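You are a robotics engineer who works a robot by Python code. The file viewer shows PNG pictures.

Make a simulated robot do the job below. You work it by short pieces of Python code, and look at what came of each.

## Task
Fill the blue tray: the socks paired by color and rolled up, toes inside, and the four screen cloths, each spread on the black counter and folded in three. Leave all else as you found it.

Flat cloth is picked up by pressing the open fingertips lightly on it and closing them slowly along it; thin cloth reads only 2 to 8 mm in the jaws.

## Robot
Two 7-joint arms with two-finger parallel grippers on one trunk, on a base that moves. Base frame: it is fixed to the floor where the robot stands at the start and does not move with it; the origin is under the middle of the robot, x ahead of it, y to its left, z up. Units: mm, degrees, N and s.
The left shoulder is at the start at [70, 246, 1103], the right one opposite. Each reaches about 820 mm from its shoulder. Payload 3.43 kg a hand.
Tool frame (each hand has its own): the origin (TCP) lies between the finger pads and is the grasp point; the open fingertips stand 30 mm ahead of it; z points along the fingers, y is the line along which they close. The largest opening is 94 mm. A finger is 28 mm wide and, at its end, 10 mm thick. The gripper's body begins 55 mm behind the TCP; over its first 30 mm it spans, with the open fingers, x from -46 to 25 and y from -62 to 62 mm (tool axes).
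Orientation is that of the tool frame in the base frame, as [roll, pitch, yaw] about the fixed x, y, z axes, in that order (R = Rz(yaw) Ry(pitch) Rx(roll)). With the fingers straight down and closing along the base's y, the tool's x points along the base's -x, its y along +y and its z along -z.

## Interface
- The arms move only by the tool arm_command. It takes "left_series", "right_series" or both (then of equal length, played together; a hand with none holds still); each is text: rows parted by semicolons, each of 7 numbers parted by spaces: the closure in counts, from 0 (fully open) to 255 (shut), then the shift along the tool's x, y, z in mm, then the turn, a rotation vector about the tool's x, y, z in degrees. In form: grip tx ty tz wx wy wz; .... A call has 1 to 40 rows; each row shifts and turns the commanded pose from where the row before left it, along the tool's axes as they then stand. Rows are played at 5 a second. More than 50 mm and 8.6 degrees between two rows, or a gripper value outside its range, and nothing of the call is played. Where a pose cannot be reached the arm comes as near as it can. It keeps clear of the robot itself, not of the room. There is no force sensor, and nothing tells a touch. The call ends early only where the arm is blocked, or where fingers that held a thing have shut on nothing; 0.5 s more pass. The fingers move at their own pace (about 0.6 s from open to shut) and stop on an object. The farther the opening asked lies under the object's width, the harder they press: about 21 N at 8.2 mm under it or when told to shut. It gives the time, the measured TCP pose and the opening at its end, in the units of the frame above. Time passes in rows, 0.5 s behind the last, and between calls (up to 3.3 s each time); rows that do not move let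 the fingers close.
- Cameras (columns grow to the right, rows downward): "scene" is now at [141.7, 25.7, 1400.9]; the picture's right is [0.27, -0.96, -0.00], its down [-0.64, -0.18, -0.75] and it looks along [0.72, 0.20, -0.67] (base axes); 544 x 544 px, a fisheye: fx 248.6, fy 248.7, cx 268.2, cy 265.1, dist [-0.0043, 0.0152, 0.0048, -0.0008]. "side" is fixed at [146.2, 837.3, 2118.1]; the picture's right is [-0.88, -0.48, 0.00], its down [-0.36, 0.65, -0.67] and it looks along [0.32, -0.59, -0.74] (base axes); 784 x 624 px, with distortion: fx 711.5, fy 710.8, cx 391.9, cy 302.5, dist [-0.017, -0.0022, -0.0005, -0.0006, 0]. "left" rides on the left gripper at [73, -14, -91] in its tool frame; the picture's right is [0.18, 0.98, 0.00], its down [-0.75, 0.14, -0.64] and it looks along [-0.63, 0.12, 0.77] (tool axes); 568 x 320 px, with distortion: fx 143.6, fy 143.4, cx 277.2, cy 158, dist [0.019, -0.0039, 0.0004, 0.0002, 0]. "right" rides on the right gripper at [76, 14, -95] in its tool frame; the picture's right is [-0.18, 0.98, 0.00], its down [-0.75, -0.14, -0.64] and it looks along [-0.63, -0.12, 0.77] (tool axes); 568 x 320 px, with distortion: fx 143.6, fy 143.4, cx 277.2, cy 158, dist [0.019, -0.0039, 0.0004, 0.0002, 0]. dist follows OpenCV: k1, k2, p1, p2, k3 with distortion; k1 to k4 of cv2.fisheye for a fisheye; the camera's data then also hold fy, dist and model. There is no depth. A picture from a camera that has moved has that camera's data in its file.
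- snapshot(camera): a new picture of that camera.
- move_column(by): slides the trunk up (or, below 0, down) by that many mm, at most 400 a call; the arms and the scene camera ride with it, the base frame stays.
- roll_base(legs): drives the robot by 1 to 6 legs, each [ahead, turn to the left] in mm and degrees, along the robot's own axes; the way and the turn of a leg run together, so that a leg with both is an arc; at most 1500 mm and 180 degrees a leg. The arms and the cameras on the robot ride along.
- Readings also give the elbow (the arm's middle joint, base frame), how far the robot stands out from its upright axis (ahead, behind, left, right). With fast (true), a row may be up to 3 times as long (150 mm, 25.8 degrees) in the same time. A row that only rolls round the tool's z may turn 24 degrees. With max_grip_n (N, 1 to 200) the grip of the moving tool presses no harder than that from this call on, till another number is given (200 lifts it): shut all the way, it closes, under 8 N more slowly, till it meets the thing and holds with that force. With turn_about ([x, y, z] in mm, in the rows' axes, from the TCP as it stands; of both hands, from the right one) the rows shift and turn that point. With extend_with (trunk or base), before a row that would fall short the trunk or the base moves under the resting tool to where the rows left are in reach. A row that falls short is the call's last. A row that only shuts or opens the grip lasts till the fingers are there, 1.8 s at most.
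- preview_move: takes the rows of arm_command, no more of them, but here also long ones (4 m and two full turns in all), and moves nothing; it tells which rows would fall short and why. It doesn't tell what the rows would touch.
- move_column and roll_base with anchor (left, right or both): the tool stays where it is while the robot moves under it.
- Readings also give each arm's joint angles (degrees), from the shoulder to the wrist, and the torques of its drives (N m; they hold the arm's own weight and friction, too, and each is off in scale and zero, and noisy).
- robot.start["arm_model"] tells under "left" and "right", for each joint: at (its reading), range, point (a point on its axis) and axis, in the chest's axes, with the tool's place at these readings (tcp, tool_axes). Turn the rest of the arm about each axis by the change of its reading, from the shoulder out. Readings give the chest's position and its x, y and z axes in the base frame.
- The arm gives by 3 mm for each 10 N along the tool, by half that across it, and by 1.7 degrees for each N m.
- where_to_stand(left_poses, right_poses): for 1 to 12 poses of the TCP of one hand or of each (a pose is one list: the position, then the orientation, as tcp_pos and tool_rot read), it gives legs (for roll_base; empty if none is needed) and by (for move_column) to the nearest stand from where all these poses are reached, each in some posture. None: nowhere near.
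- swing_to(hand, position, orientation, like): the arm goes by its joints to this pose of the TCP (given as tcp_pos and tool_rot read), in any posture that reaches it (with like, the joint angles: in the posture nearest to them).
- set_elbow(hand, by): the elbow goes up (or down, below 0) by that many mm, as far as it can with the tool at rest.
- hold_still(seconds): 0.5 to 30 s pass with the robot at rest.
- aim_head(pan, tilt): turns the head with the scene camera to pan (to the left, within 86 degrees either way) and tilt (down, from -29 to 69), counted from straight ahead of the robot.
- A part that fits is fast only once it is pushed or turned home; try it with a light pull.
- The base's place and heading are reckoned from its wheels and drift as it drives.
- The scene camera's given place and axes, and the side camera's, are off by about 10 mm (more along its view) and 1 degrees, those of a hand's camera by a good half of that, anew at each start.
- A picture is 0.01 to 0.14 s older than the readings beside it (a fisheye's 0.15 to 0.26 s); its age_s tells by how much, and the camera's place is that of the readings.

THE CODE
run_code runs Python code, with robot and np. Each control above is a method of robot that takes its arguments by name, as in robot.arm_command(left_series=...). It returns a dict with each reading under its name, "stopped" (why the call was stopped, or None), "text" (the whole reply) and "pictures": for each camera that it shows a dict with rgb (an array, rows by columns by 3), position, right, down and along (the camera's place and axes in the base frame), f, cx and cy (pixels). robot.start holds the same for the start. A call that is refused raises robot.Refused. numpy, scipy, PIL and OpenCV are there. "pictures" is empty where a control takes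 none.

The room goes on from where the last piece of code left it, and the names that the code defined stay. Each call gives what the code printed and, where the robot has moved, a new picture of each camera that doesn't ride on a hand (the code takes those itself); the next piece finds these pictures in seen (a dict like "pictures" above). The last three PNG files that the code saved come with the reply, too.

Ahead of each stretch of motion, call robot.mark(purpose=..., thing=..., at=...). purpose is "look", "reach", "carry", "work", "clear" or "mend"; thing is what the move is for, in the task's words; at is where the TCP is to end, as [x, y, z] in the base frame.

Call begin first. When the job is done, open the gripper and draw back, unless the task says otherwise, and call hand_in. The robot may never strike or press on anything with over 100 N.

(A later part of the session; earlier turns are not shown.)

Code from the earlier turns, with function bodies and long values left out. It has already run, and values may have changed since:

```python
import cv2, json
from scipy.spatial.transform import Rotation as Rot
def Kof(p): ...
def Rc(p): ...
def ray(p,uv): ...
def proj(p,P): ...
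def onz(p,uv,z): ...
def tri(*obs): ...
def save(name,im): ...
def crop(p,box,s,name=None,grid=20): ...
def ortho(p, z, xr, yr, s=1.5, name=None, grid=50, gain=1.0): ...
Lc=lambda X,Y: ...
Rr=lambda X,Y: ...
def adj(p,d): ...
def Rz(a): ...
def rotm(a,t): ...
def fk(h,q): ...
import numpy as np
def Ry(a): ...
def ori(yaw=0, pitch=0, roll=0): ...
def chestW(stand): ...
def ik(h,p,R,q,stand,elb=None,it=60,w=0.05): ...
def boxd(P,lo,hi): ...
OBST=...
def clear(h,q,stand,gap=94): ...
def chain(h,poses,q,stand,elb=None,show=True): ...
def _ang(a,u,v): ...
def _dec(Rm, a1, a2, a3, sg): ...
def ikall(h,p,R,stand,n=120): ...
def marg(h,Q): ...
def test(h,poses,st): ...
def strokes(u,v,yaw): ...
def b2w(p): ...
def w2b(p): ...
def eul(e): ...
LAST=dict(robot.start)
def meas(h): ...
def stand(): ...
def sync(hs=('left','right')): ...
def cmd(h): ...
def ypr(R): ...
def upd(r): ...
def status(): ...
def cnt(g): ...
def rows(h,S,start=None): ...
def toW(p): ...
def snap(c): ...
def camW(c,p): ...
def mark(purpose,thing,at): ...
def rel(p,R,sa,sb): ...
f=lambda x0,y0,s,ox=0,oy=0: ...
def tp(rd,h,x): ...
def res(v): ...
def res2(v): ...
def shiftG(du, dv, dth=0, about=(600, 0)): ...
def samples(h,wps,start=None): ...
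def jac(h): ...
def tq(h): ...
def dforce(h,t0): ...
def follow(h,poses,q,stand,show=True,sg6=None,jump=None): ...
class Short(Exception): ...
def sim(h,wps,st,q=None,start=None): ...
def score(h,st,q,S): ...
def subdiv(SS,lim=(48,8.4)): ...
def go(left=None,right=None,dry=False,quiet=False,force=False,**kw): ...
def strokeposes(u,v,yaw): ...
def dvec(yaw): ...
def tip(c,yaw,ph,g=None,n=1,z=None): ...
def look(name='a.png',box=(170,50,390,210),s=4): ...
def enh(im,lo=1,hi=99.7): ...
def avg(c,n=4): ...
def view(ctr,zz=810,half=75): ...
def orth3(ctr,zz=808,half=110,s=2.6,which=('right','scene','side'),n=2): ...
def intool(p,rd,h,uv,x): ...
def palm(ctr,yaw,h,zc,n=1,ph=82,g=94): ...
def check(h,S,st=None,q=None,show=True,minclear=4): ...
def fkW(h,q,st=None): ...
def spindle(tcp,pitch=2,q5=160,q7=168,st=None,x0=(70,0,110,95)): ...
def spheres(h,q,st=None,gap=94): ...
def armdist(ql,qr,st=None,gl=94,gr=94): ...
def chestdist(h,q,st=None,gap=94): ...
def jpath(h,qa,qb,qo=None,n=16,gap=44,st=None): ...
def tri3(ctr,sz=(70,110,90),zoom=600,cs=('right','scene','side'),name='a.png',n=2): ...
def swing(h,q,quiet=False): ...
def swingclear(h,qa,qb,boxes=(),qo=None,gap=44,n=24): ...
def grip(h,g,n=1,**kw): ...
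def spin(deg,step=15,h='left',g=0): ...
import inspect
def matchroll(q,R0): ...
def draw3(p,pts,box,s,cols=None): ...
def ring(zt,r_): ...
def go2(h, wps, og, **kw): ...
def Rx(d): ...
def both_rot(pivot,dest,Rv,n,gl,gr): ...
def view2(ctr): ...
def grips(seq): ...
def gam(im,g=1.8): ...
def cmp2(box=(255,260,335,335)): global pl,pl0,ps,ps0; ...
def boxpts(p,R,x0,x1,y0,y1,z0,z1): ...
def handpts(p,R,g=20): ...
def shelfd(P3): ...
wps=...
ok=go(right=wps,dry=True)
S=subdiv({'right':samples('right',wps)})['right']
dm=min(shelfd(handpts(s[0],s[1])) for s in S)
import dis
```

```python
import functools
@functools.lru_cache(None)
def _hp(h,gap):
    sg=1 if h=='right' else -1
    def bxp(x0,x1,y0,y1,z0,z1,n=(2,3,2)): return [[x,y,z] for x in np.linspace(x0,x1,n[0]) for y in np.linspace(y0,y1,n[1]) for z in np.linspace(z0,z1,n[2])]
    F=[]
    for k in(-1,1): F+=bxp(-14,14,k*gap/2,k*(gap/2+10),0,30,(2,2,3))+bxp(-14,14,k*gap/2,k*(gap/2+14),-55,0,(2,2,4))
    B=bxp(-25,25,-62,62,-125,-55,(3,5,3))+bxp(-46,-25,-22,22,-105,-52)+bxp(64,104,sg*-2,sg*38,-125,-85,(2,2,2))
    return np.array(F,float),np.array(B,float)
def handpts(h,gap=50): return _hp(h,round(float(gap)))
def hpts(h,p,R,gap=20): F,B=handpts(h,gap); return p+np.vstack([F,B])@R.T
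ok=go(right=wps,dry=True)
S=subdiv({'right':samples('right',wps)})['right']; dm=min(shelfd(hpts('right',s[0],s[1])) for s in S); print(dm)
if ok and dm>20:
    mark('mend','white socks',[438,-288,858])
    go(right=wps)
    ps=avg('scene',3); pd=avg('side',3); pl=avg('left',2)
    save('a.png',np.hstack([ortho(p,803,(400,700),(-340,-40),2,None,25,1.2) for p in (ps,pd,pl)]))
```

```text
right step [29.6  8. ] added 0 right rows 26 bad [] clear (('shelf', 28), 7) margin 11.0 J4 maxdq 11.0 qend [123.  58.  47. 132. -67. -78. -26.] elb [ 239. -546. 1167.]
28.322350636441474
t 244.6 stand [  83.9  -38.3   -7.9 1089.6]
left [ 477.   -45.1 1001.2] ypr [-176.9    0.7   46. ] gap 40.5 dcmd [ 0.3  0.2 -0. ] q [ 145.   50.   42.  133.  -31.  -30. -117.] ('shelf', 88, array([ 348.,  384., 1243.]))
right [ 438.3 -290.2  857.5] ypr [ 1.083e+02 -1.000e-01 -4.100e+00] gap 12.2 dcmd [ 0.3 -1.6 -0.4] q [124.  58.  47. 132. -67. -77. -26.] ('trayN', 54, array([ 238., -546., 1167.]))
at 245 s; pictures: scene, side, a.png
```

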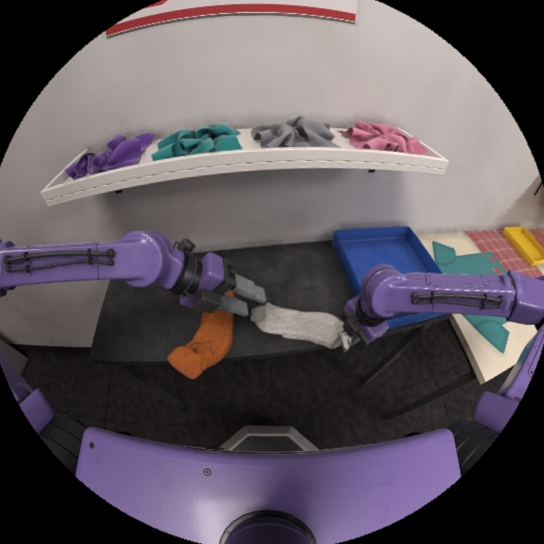

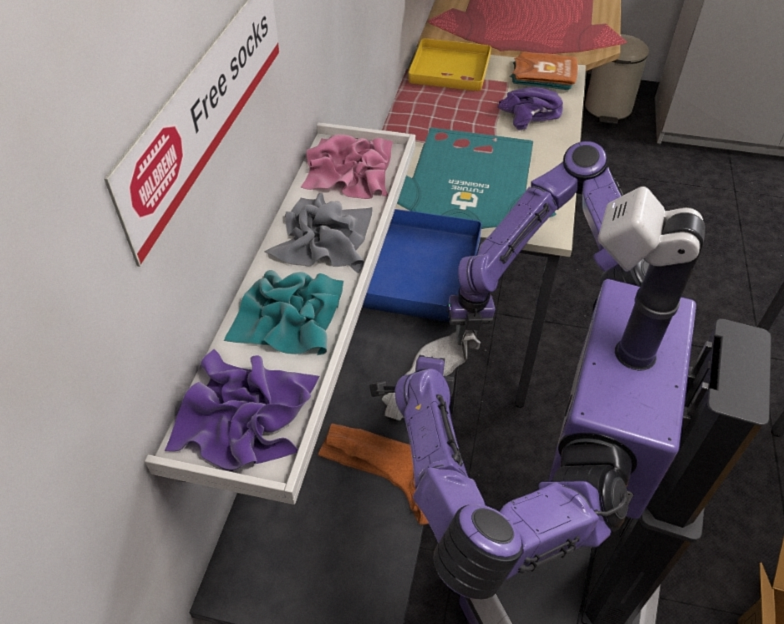

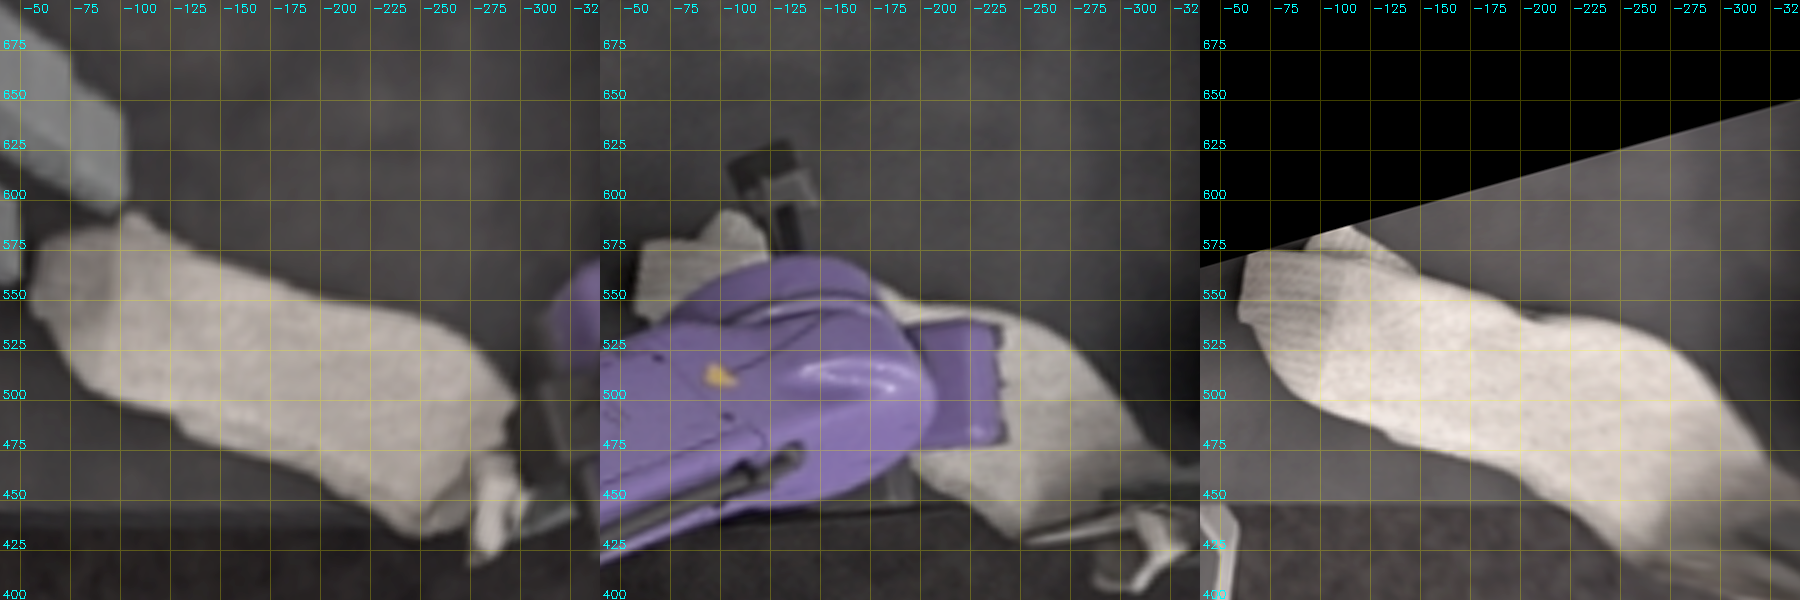

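```python
mark('mend','white socks',[398,-280,925])
wps=[tip([420,-285],98,0,0,n=3,z=860),tip([398,-280],86,0,0,n=3,z=897)]
print(go(right=wps,dry=True)); go(right=wps)
q0=np.array(LAST['left_joint angles'])
qs,p_,R_,e_,c_=spindle(np.array([368,-180,893.]),pitch=-6,q5=150,q7=100)
qs=matchroll(qs,np.array([[0,0,0],[0,0,0],[-1,0,0.]]))
print(qs.round(1),e_.round(),fkW('left',qs)[1].round(2),swingclear('left',q0,qs,(),np.array(LAST['right_joint angles']),60))
for t in np.linspace(0,1,11):
    q=q0+(qs-q0)*t; p,R,Ps=fkW('left',q); print(p.round(),(p+R@np.array([104,-18,-105])).round(),clear('left',q,stand(),60)[:2])
P=tri3(np.array([420,-260,880.]),sz=(110,55,55),zoom=600,cs=('left','scene','side'))
```

```text
right step [16.6  4. ] added 0 right rows 6 bad [] clear (('trayN', 58), 0) margin 6.0 J4 maxdq 5.0 qend [139.  59.  46. 138. -48. -88.  -1.] elb [ 210. -545. 1202.]
True
t 246.6 stand [  84.   -38.4   -7.9 1089.8]
left [ 477.1  -45.3 1001.2] ypr [-176.9    0.7   46. ] gap 40.5 dcmd [ 0.4  0.  -0. ] q [ 145.   50.   42.  133.  -31.  -30. -117.] ('shelf', 88, array([ 348.,  384., 1243.]))
right [ 398.2 -281.8  926.7] ypr [86.2 -0.   0. ] gap 12.2 dcmd [ 0.2 -1.8 -0.3] q [139.  60.  46. 138. -48. -88.  -1.] ('trayN', 86, array([ 208., -546., 1201.]))
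[ 58.6  42.   84.1 128.  150.    0.   85. ] [408. 339. 965.] [[ 0.01  0.99 -0.12]
 [ 0.1  -0.12 -0.99]
 [-0.99 -0.   -0.1 ]] [ 23  41 110]
[ 477.  -45. 1002.] [ 577.   48. 1061.] ('shelf', 88)
[449. -74. 998.] [524.  54. 985.] ('shelf', 98)
[431. -98. 999.] [441.  43. 952.] ('shelf', 113)
[ 423. -119. 1000.] [366.  16. 975.] ('shelf', 132)
[ 423. -136.  996.] [ 340.  -18. 1032.] ('shelf', 132)
[ 425. -149.  985.] [ 375.  -48. 1082.] ('shelf', 130)
[ 425. -158.  966.] [ 446.  -67. 1082.] ('top', 128)
[ 420. -166.  944.] [ 508.  -74. 1021.] ('top', 91)
[ 407. -171.  922.] [517. -71. 922.] ('top', 70)
[ 389. -176.  904.] [460. -66. 834.] ('top', 19)
[ 368. -180.  893.] [364. -63. 801.] ('top', 67)
at 247 s; pictures: scene, side, a.png
```

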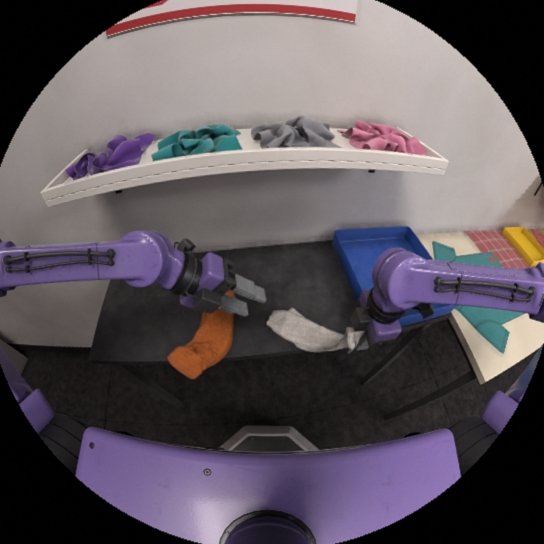

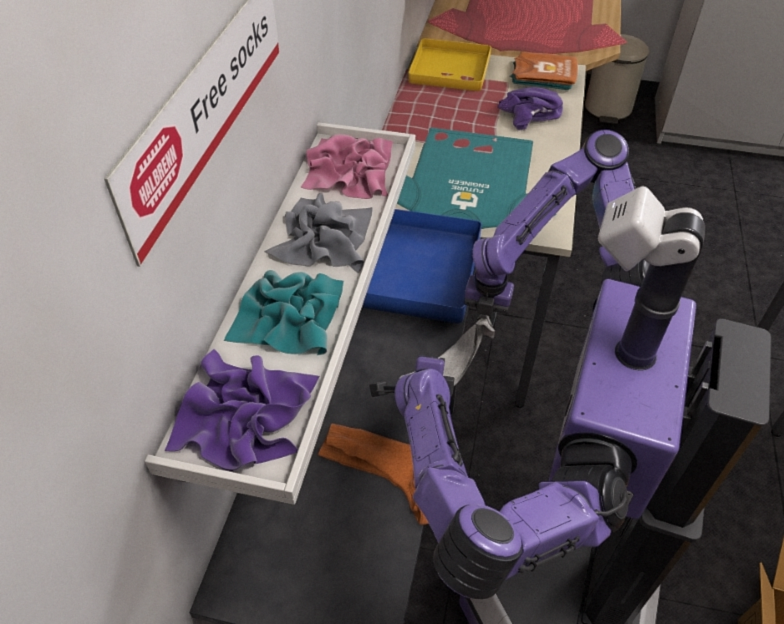

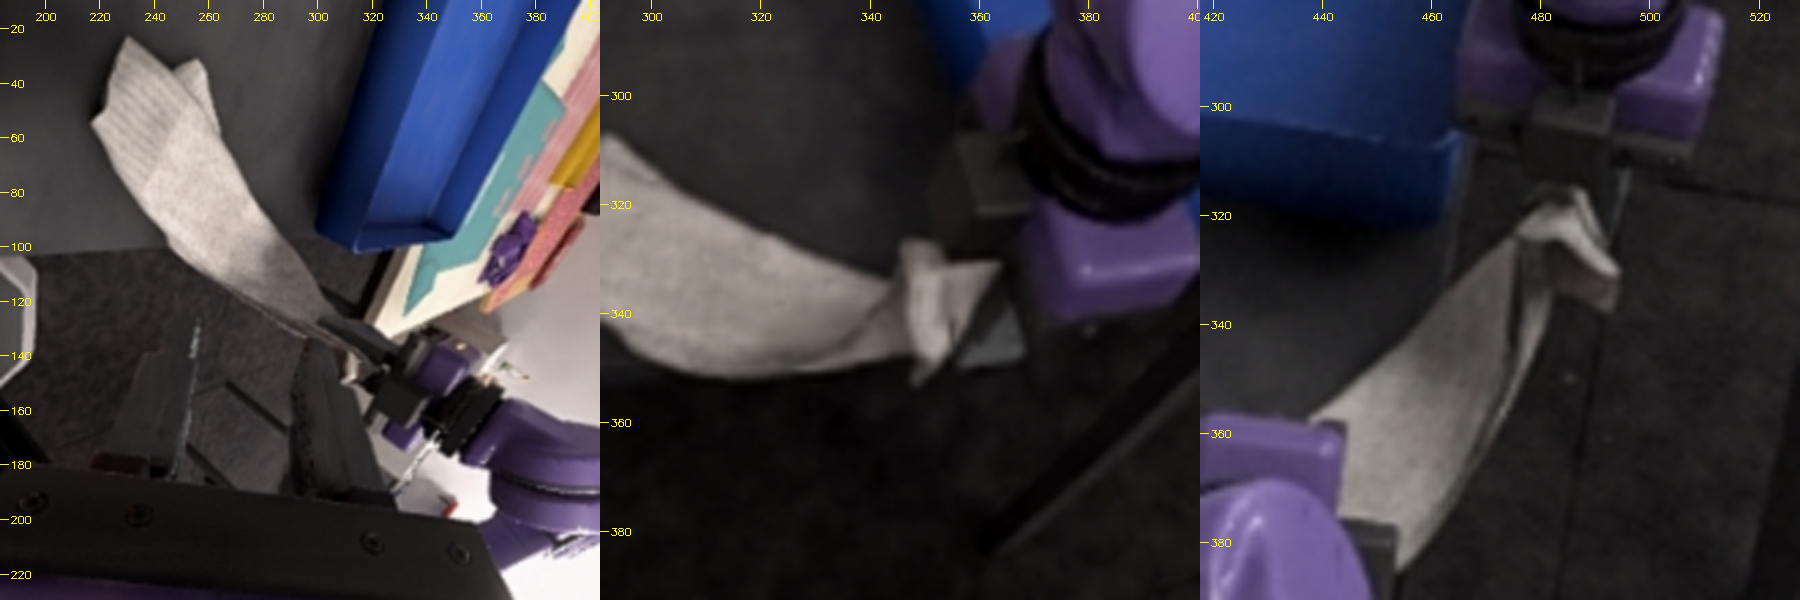

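```python
qs,p_,R_,e_,c_=spindle(np.array([362,-178,897.]),pitch=-7,q5=150,q7=85)
qs=matchroll(qs,np.array([[0,0,0],[0,0,0],[-1,0,0.]]))
print(qs.round(1),swingclear('left',q0,qs,(),np.array(LAST['right_joint angles']),41,n=48))
mark('reach','white socks toes',[398,-268,882])
r=swing('left',qs)
P=tri3(np.array([410,-260,890.]),sz=(110,55,55),zoom=600,cs=('left','scene','side'))
pl=avg('left',3); save('b.png',cv2.resize(gam(enh(pl['rgb'],.5,99.9),1.3),None,fx=2.6,fy=2.6,interpolation=cv2.INTER_CUBIC))
```

```text
[ 62.3  42.1  81.6 129.1 150.    0.   87. ] [ 25  46 108]
[]
t 250.8 stand [  83.9  -38.4   -7.9 1088.8]
left [ 362.  -178.3  896.9] ypr [-98.4  83.1  -0.1] gap 40.5 dcmd [0. 0. 0.] q [ 62.  42.  82. 129. 148.  -0.  89.] ('top', 70, array([415., 338., 976.]))
right [ 398.1 -281.4  926.4] ypr [86.2  0.  -0.1] gap 12.2 dcmd [ 0.1 -1.4 -0.6] q [139.  60.  46. 138. -48. -88.  -1.] ('trayN', 87, array([ 208., -545., 1201.]))
at 251 s; pictures: scene, side, a.png, b.png
```

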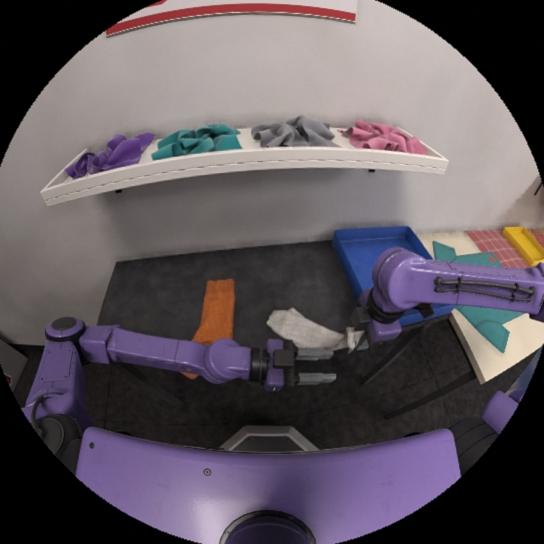

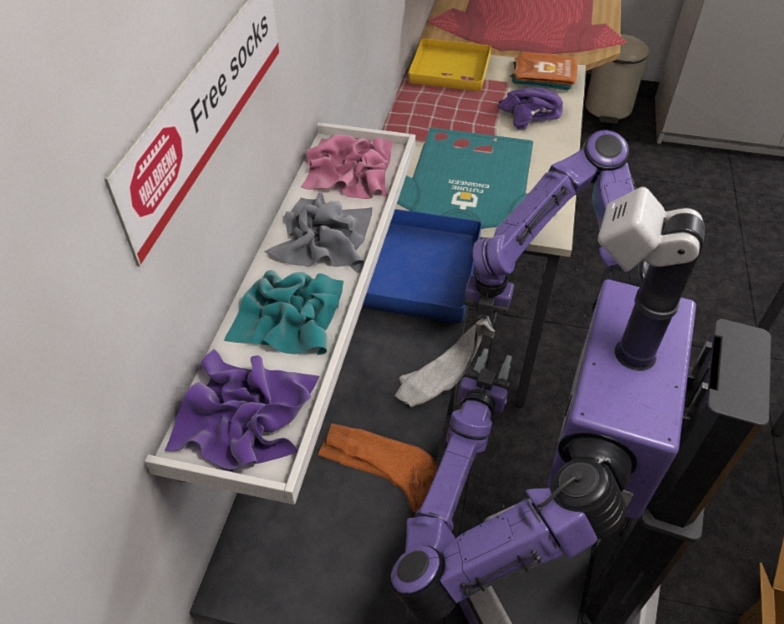

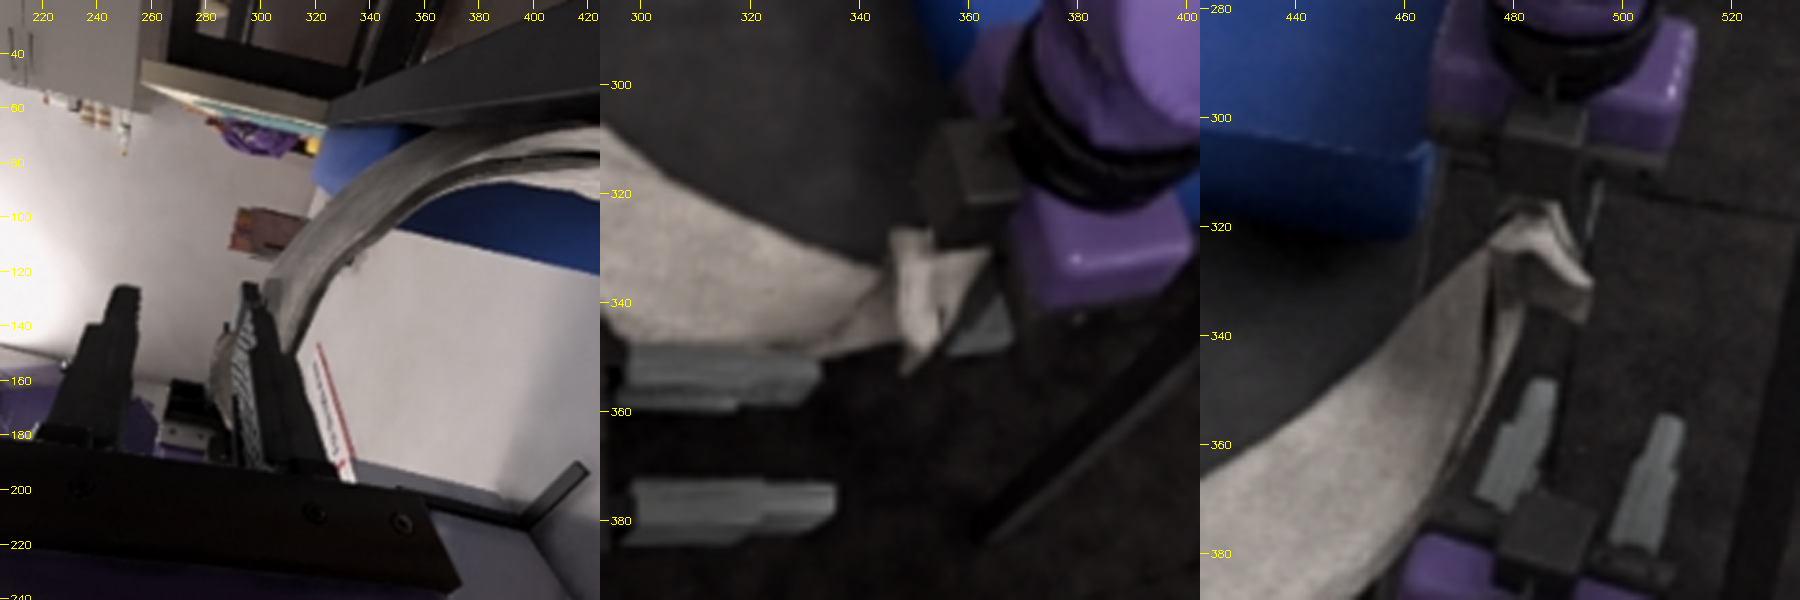

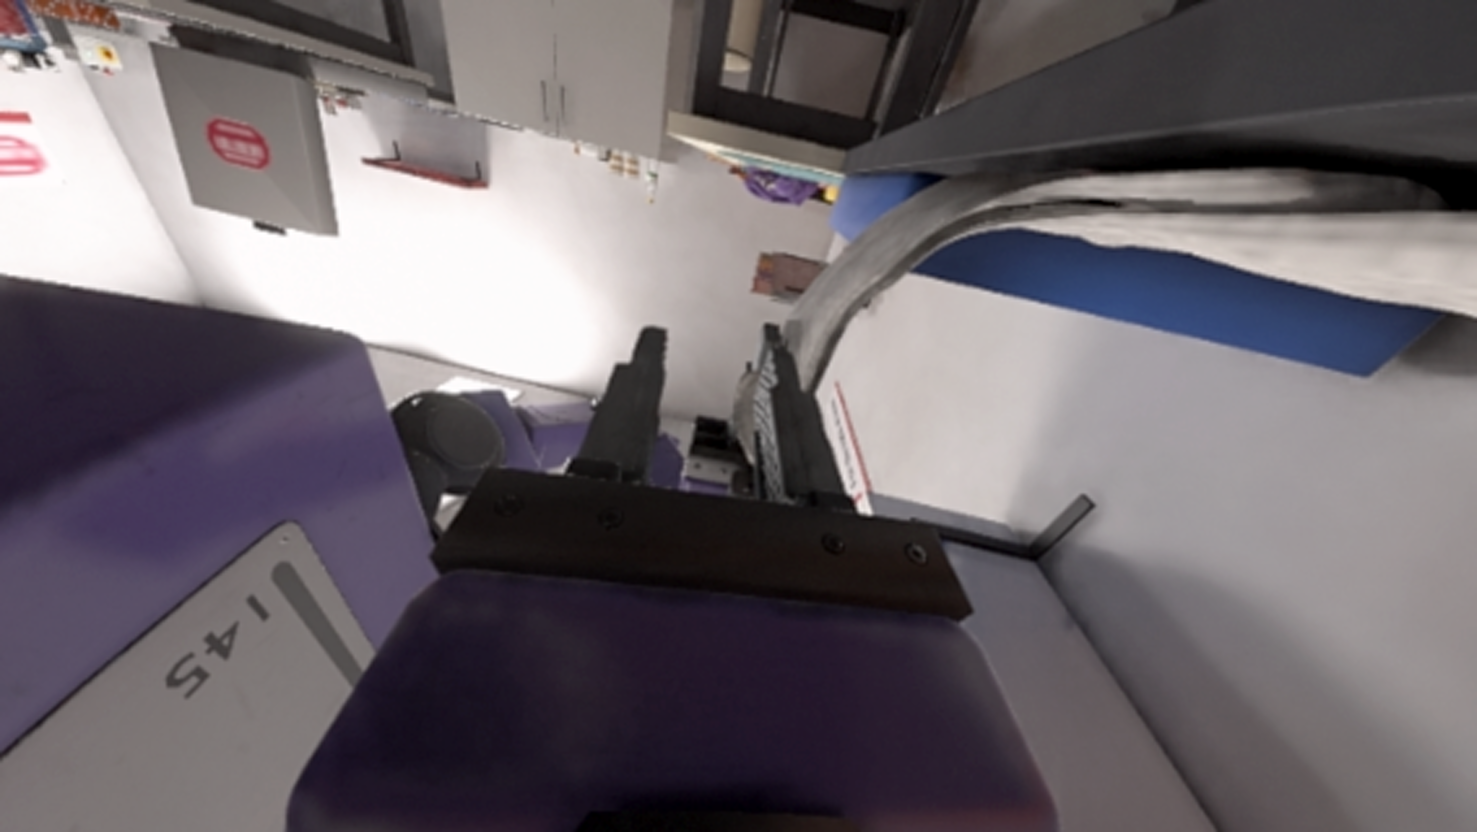

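```python
pl=avg('left',4); ps=avg('scene',5); pd=avg('side',5); pr=avg('right',4)
pR,RR=meas('right')
pts=boxpts(pR,RR,-14,14,6,16,-42,30)+boxpts(pR,RR,-14,14,-16,-6,-42,30)
def grid_plane(u0,vs,zs): return [[[u0,v,zs[0]],[u0,v,zs[-1]]] for v in vs]+[[[u0,vs[0],z],[u0,vs[-1],z]] for z in zs]
gp=grid_plane(400,[-220,-240,-260,-280,-300,-320],[860,880,900,920,940,960])
cols=[(255,0,0)]*len(pts)+[(0,255,0)]*len(gp)
A=draw3(ps,pts+gp,(320,310,385,375),10,cols); B=draw3(pd,pts+gp,(450,300,515,365),10,cols)
C=cv2.resize(gam(enh(crop(pr,(215,60,345,190),5),.5,99.9),1.5),(650,650))
save('a.png',cv2.resize(np.hstack([A,B,C]),(1800,600),interpolation=cv2.INTER_AREA))
def curve_match(pa,A_,pb,B_):
    B_=np.array(B_,float); t=np.linspace(0,len(B_)-1,200); Bi=np.c_[np.interp(t,range(len(B_)),B_[:,0]),np.interp(t,range(len(B_)),B_[:,1])]
    out=[]
    for a in A_:
        res=[tri((pa,a),(pb,tuple(b))) for b in Bi]; i=int(np.argmin([sum(x[1]) for x in res])); out.append((res[i][0],res[i][1],i))
    return out
for o_ in curve_match(pl,[(312,148),(322,131),(335,116),(352,104),(375,91)],pd,[(477,323),(476,330),(475.5,340),(472.5,352),(467,364),(460,376),(454,385)]): print(o_)
```

```text
(array([ 415.9, -266.8,  919.9]), [0.6, 0.6], 0)
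(array([ 414. , -244.5,  882.7]), [0.0, 0.0], 70)
(array([ 416.8, -228.9,  858. ]), [0.1, 0.1], 103)
(array([ 422.7, -213.9,  840.9]), [0.1, 0.1], 129)
(array([ 429.7, -200.4,  826.4]), [0.2, 0.2], 151)
at 251 s; pictures: a.png
```

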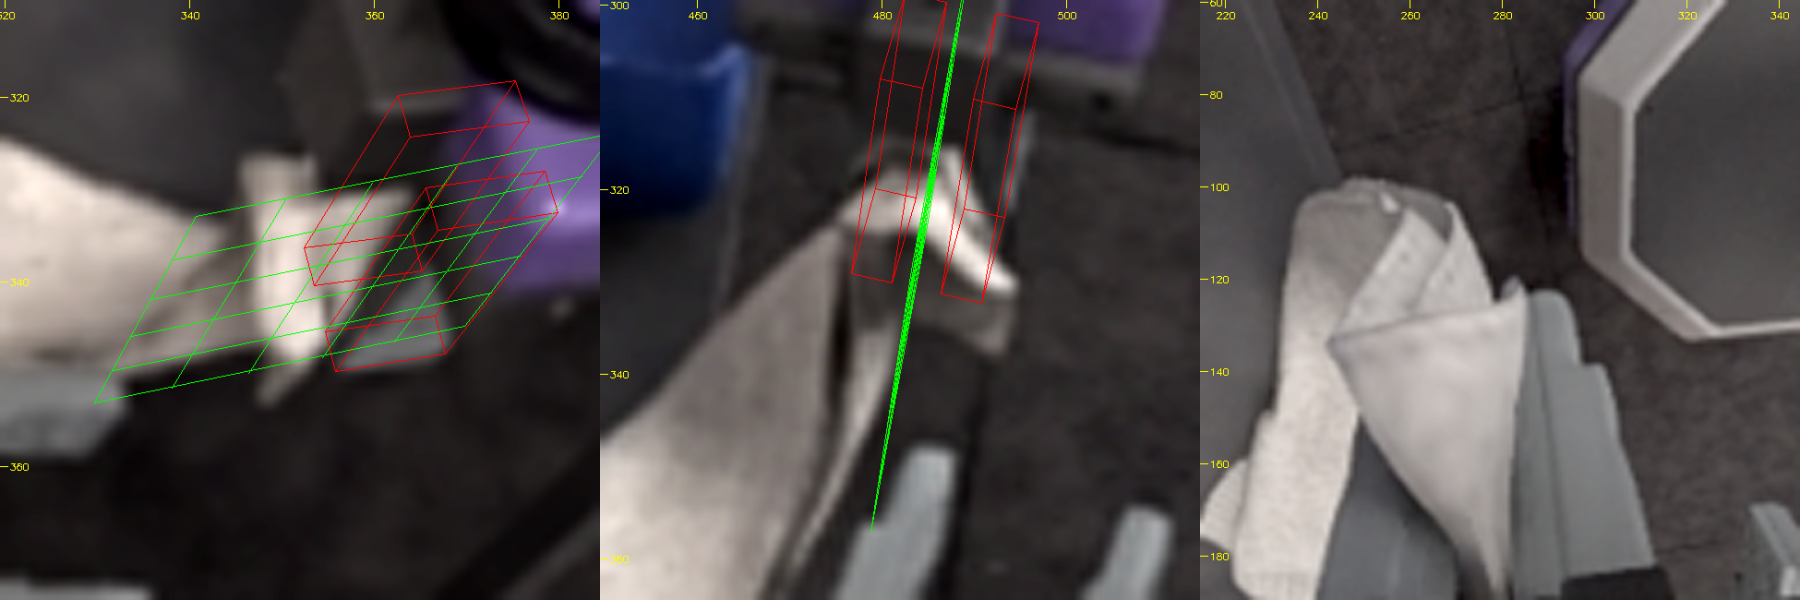

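```python
def spR(yaw,pitch,roll=0):
    # spindle frame: z along (yaw,pitch), x down at roll 0; roll about z
    z=np.array([np.cos(np.radians(yaw))*np.cos(np.radians(pitch)),np.sin(np.radians(yaw))*np.cos(np.radians(pitch)),np.sin(np.radians(pitch))])
    x=np.array([0,0,-1.]); x=x-z*(x@z); x/=np.linalg.norm(x); R=np.c_[x,np.cross(z,x),z]
    return R@Rot.from_euler('z',roll,degrees=True).as_matrix()
RL=spR(-94,-7)
wl=[(2,np.array([400,-192,890.]),spR(-96,-7),54),(4,np.array([404,-262,877.]),RL,54),(1,np.array([403,-263,877.]),RL,30),(1,np.array([401,-263,877.]),RL,0),(1,np.array([401,-263,877.]),RL,0)]
print(go(left=wl,dry=True))
go(left=wl,force=True)
P=tri3(np.array([410,-270,900.]),sz=(70,45,45),zoom=600,cs=('left','scene','side'))
pr=avg('right',3); save('b.png',cv2.resize(gam(enh(pr['rgb'][40:220,170:400],.5,99.9),1.3),None,fx=4,fy=4,interpolation=cv2.INTER_CUBIC))
```

```text
left step [23.4  1.2] added 0 left rows 9 bad [0, 1, 2] clear (('top', 36), 3) margin 28.0 J4 maxdq 22.0 qend [ 65.  24.  80. 112. 133.  -7. 112.] elb [445. 253. 967.]
False
left rows 9 bad [0, 1, 2] clear (('top', 36), 3) margin 28.0 J4 maxdq 22.0 qend [ 65.  24.  80. 112. 133.  -7. 112.] elb [445. 253. 967.]
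t 252.8 stand [  84.   -38.4   -7.9 1089.1]
left [ 400.8 -263.   876.7] ypr [-94.2  83.   -0.2] gap 8.4 dcmd [-0.2 -0.  -0.3] q [ 63.  24.  82. 112. 140.  -6. 104.] ('top', 41, array([442., 254., 961.]))
right [ 398.3 -281.6  926.3] ypr [86.2  0.  -0.1] gap 12.2 dcmd [ 0.3 -1.6 -0.7] q [139.  60.  46. 138. -48. -88.  -1.] ('trayN', 86, array([ 208., -545., 1201.]))
at 255 s; pictures: scene, side, a.png, b.png
```

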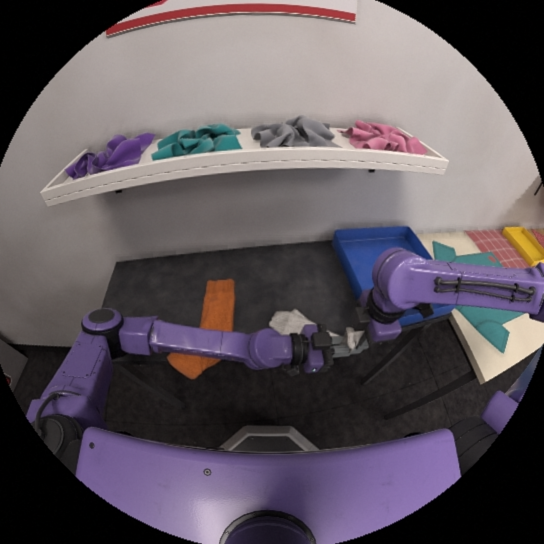

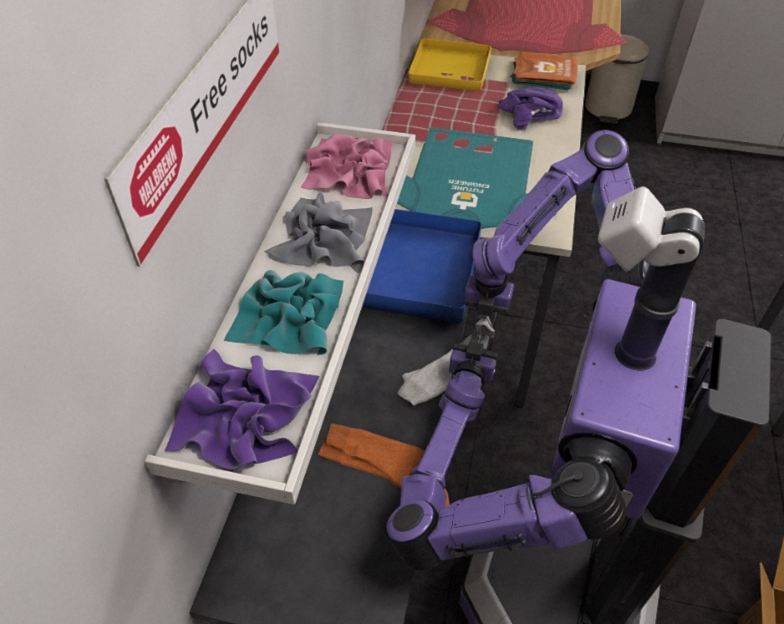

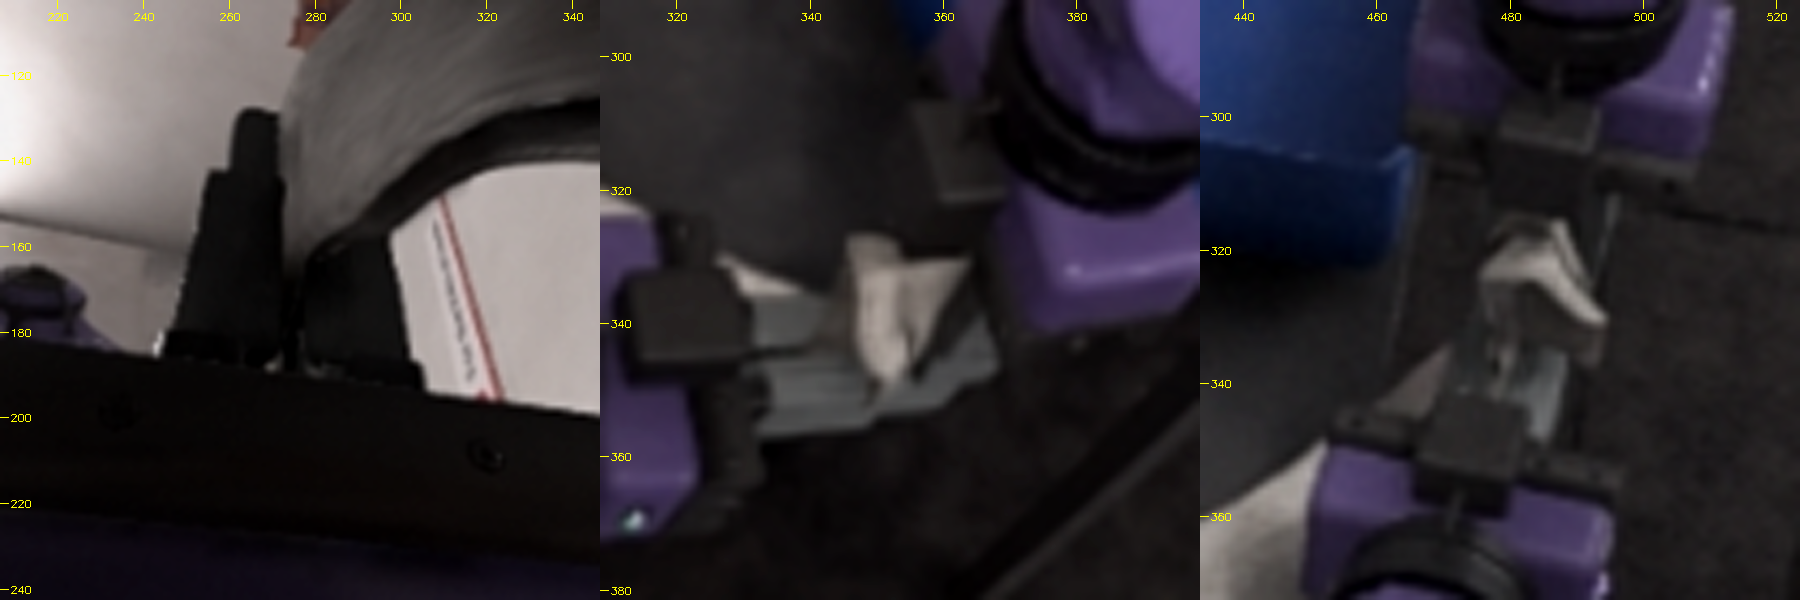

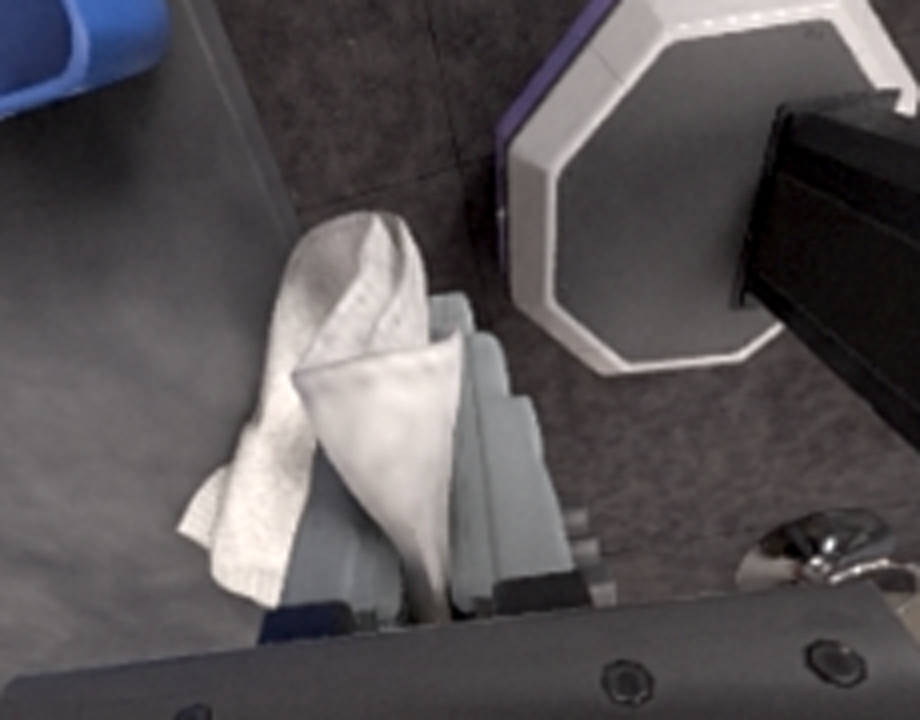

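```python
wps=[tip([398.5,-280],86,0,44,n=1,z=898),tip([399,-318],86,0,48,n=3,z=899),tip([398,-318],86,0,20,n=1,z=899),tip([398,-318],86,0,0,n=1,z=899),tip([398,-318],86,0,0,n=1,z=899)]
print(go(right=wps,dry=True))
go(right=wps)
P=tri3(np.array([405,-285,920.]),sz=(70,45,45),zoom=600,cs=('left','scene','side'))
pr=avg('right',3); save('b.png',cv2.resize(gam(enh(pr['rgb'][40:220,170:400],.5,99.9),1.3),None,fx=4,fy=4,interpolation=cv2.INTER_CUBIC))
```

```text
right step [18.3  0. ] added 0 right rows 7 bad [] clear (('trayN', 53), 3) margin 6.0 J4 maxdq 4.0 qend [142.  68.  42. 138. -48. -95.  -5.] elb [ 176. -564. 1176.]
True
t 256.8 stand [  84.   -38.5   -7.9 1089.1]
left [ 400.9 -262.7  876.5] ypr [-94.3  83.   -0.2] gap 8.4 dcmd [-0.1  0.3 -0.5] q [ 63.  24.  82. 112. 140.  -6. 103.] ('top', 41, array([442., 254., 961.]))
right [ 398.3 -319.7  928.6] ypr [86.2 -0.   0. ] gap 9.2 dcmd [ 0.3 -1.7 -0.4] q [143.  68.  41. 138. -48. -94.  -5.] ('trayN', 67, array([ 175., -564., 1177.]))
at 260 s; pictures: scene, side, a.png, b.png
```

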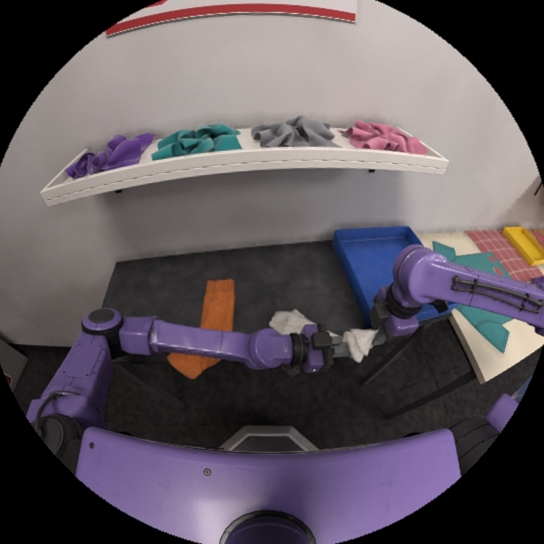

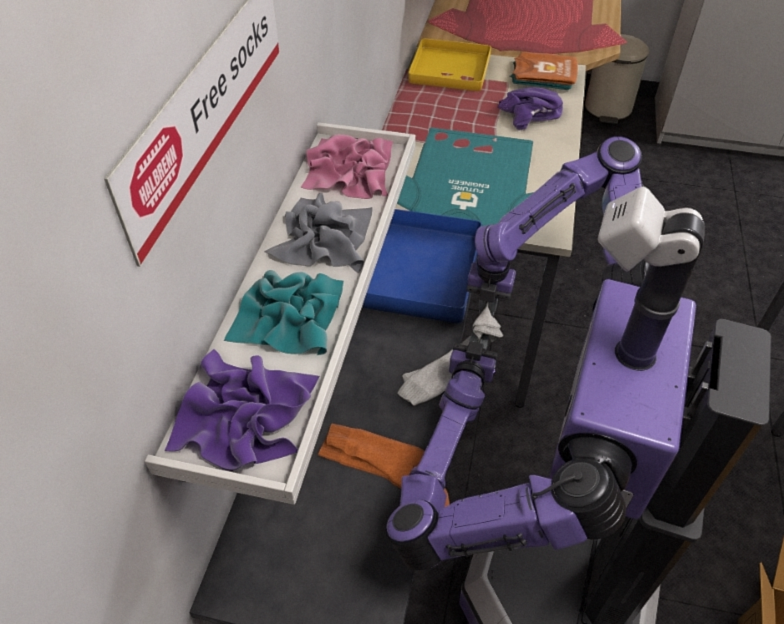

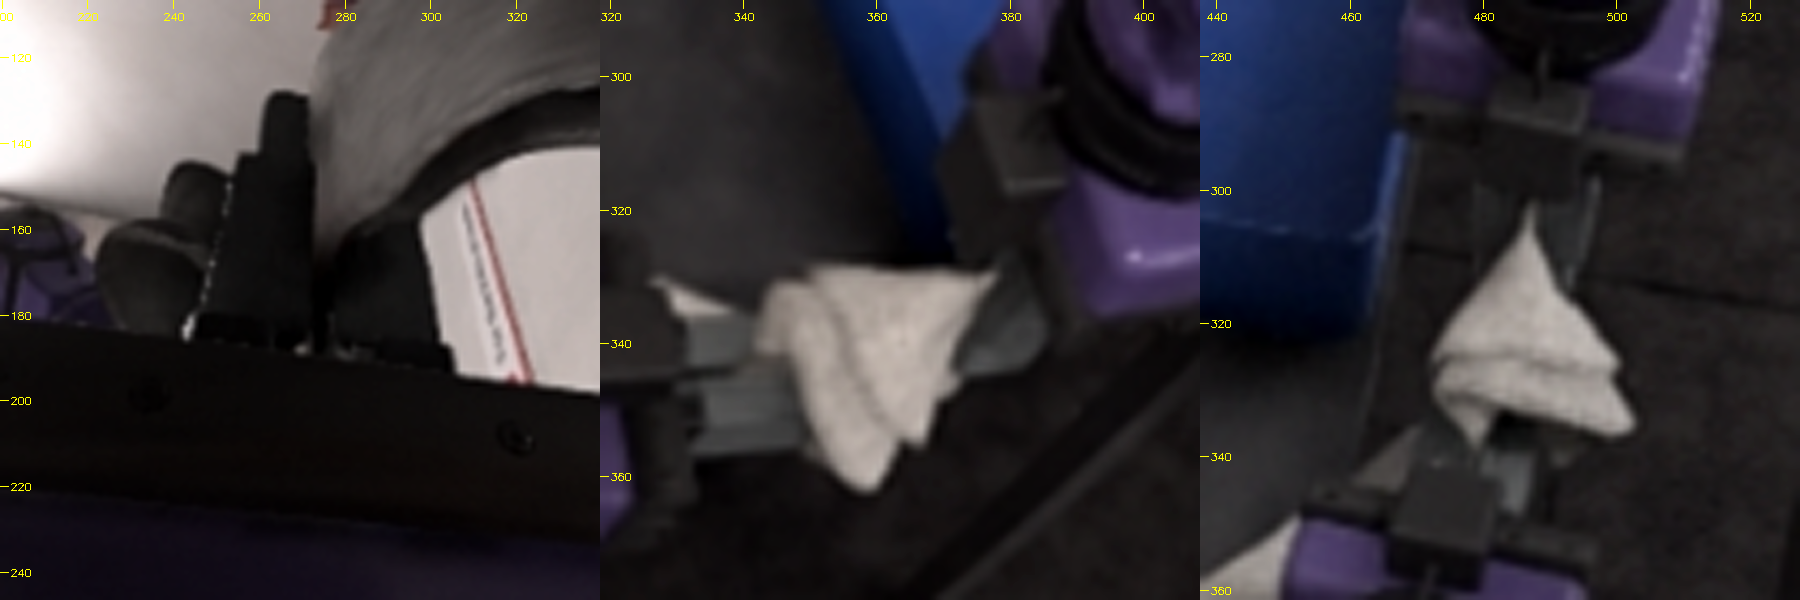

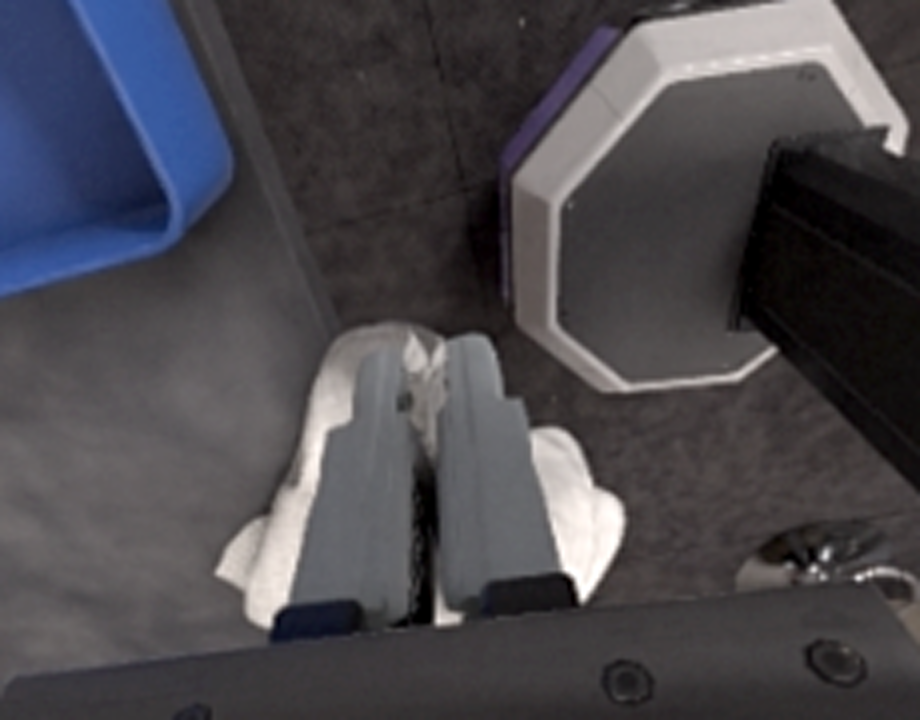

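```python
ps=avg('scene',5); pd=avg('side',5); pl=avg('left',4)
print(tri((ps,(358,362)),(pd,(502.5,336))),tri((ps,(358,362)),(pd,(502.5,336)),(pl,(223,166))))
print(tri((ps,(366,355)),(pd,(500.5,327))),tri((ps,(366,355)),(pd,(500.5,327)),(pl,(243,144))))
print(tri((ps,(345,331)),(pd,(473,329))),tri((ps,(350,328.5)),(pd,(473,325))),tri((ps,(378,329)),(pd,(487,302))))
print(tri((ps,(352,345)),(pd,(487,330))))
```

```text
(array([ 356.5, -264.4,  893.1]), [0.2, 0.2]) (array([ 355.6, -261.8,  897.2]), [0.9, 1.2, 0.7])
(array([ 364.5, -282.2,  902. ]), [0.4, 0.4]) (array([ 366.6, -291.8,  887.1]), [3.6, 3.2, 1.4])
(array([ 421.9, -247.2,  919.2]), [1.0, 1.0]) (array([ 424.2, -258.5,  920.4]), [0.1, 0.1]) (array([ 401.8, -309.9,  943. ]), [2.0, 2.0])
(array([ 391.1, -255.9,  912.6]), [1.8, 1.8])
at 264 s; pictures: none, as the robot has not moved
```

```python
mark('reach','white socks toes',[398,-266,925])
wl=[(1,np.array([396,-263,878.]),RL,60),(1,np.array([389,-264,884.]),RL,92),(2,np.array([388,-266,922.]),RL,92),(1,np.array([393,-266,925.]),RL,45),(1,np.array([399,-266,926.]),RL,0),(1,np.array([400,-266,926.]),RL,0)]
print(go(left=wl,dry=True))
go(left=wl,force=True)
P=tri3(np.array([405,-275,920.]),sz=(70,45,45),zoom=600,cs=('left','scene','side'))
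pr=avg('right',3); save('b.png',cv2.resize(gam(enh(pr['rgb'][40:220,170:400],.5,99.9),1.3),None,fx=4,fy=4,interpolation=cv2.INTER_CUBIC))
```

```text
left step [20.  0.] added 0 left rows 7 bad [] clear (('top', 45), 0) margin 10.0 J5 maxdq 6.0 qend [ 74.  24.  79. 116. 153. -11. 103.] elb [ 462.  249. 1009.]
True
t 266.9 stand [  84.   -38.5   -7.9 1089.5]
left [ 399.9 -265.4  925.6] ypr [-94.3  82.8  -0.3] gap 11.3 dcmd [-0.1  0.6 -0.4] q [ 77.  24.  77. 116. 145. -12. 114.] ('top', 56, array([ 465.,  247., 1020.]))
right [ 398.7 -320.   928.5] ypr [86.  -0.1 -0. ] gap 9.2 dcmd [ 0.7 -2.  -0.5] q [143.  68.  41. 138. -48. -94.  -5.] ('trayN', 66, array([ 175., -564., 1177.]))
at 267 s; pictures: scene, side, a.png, b.png
```

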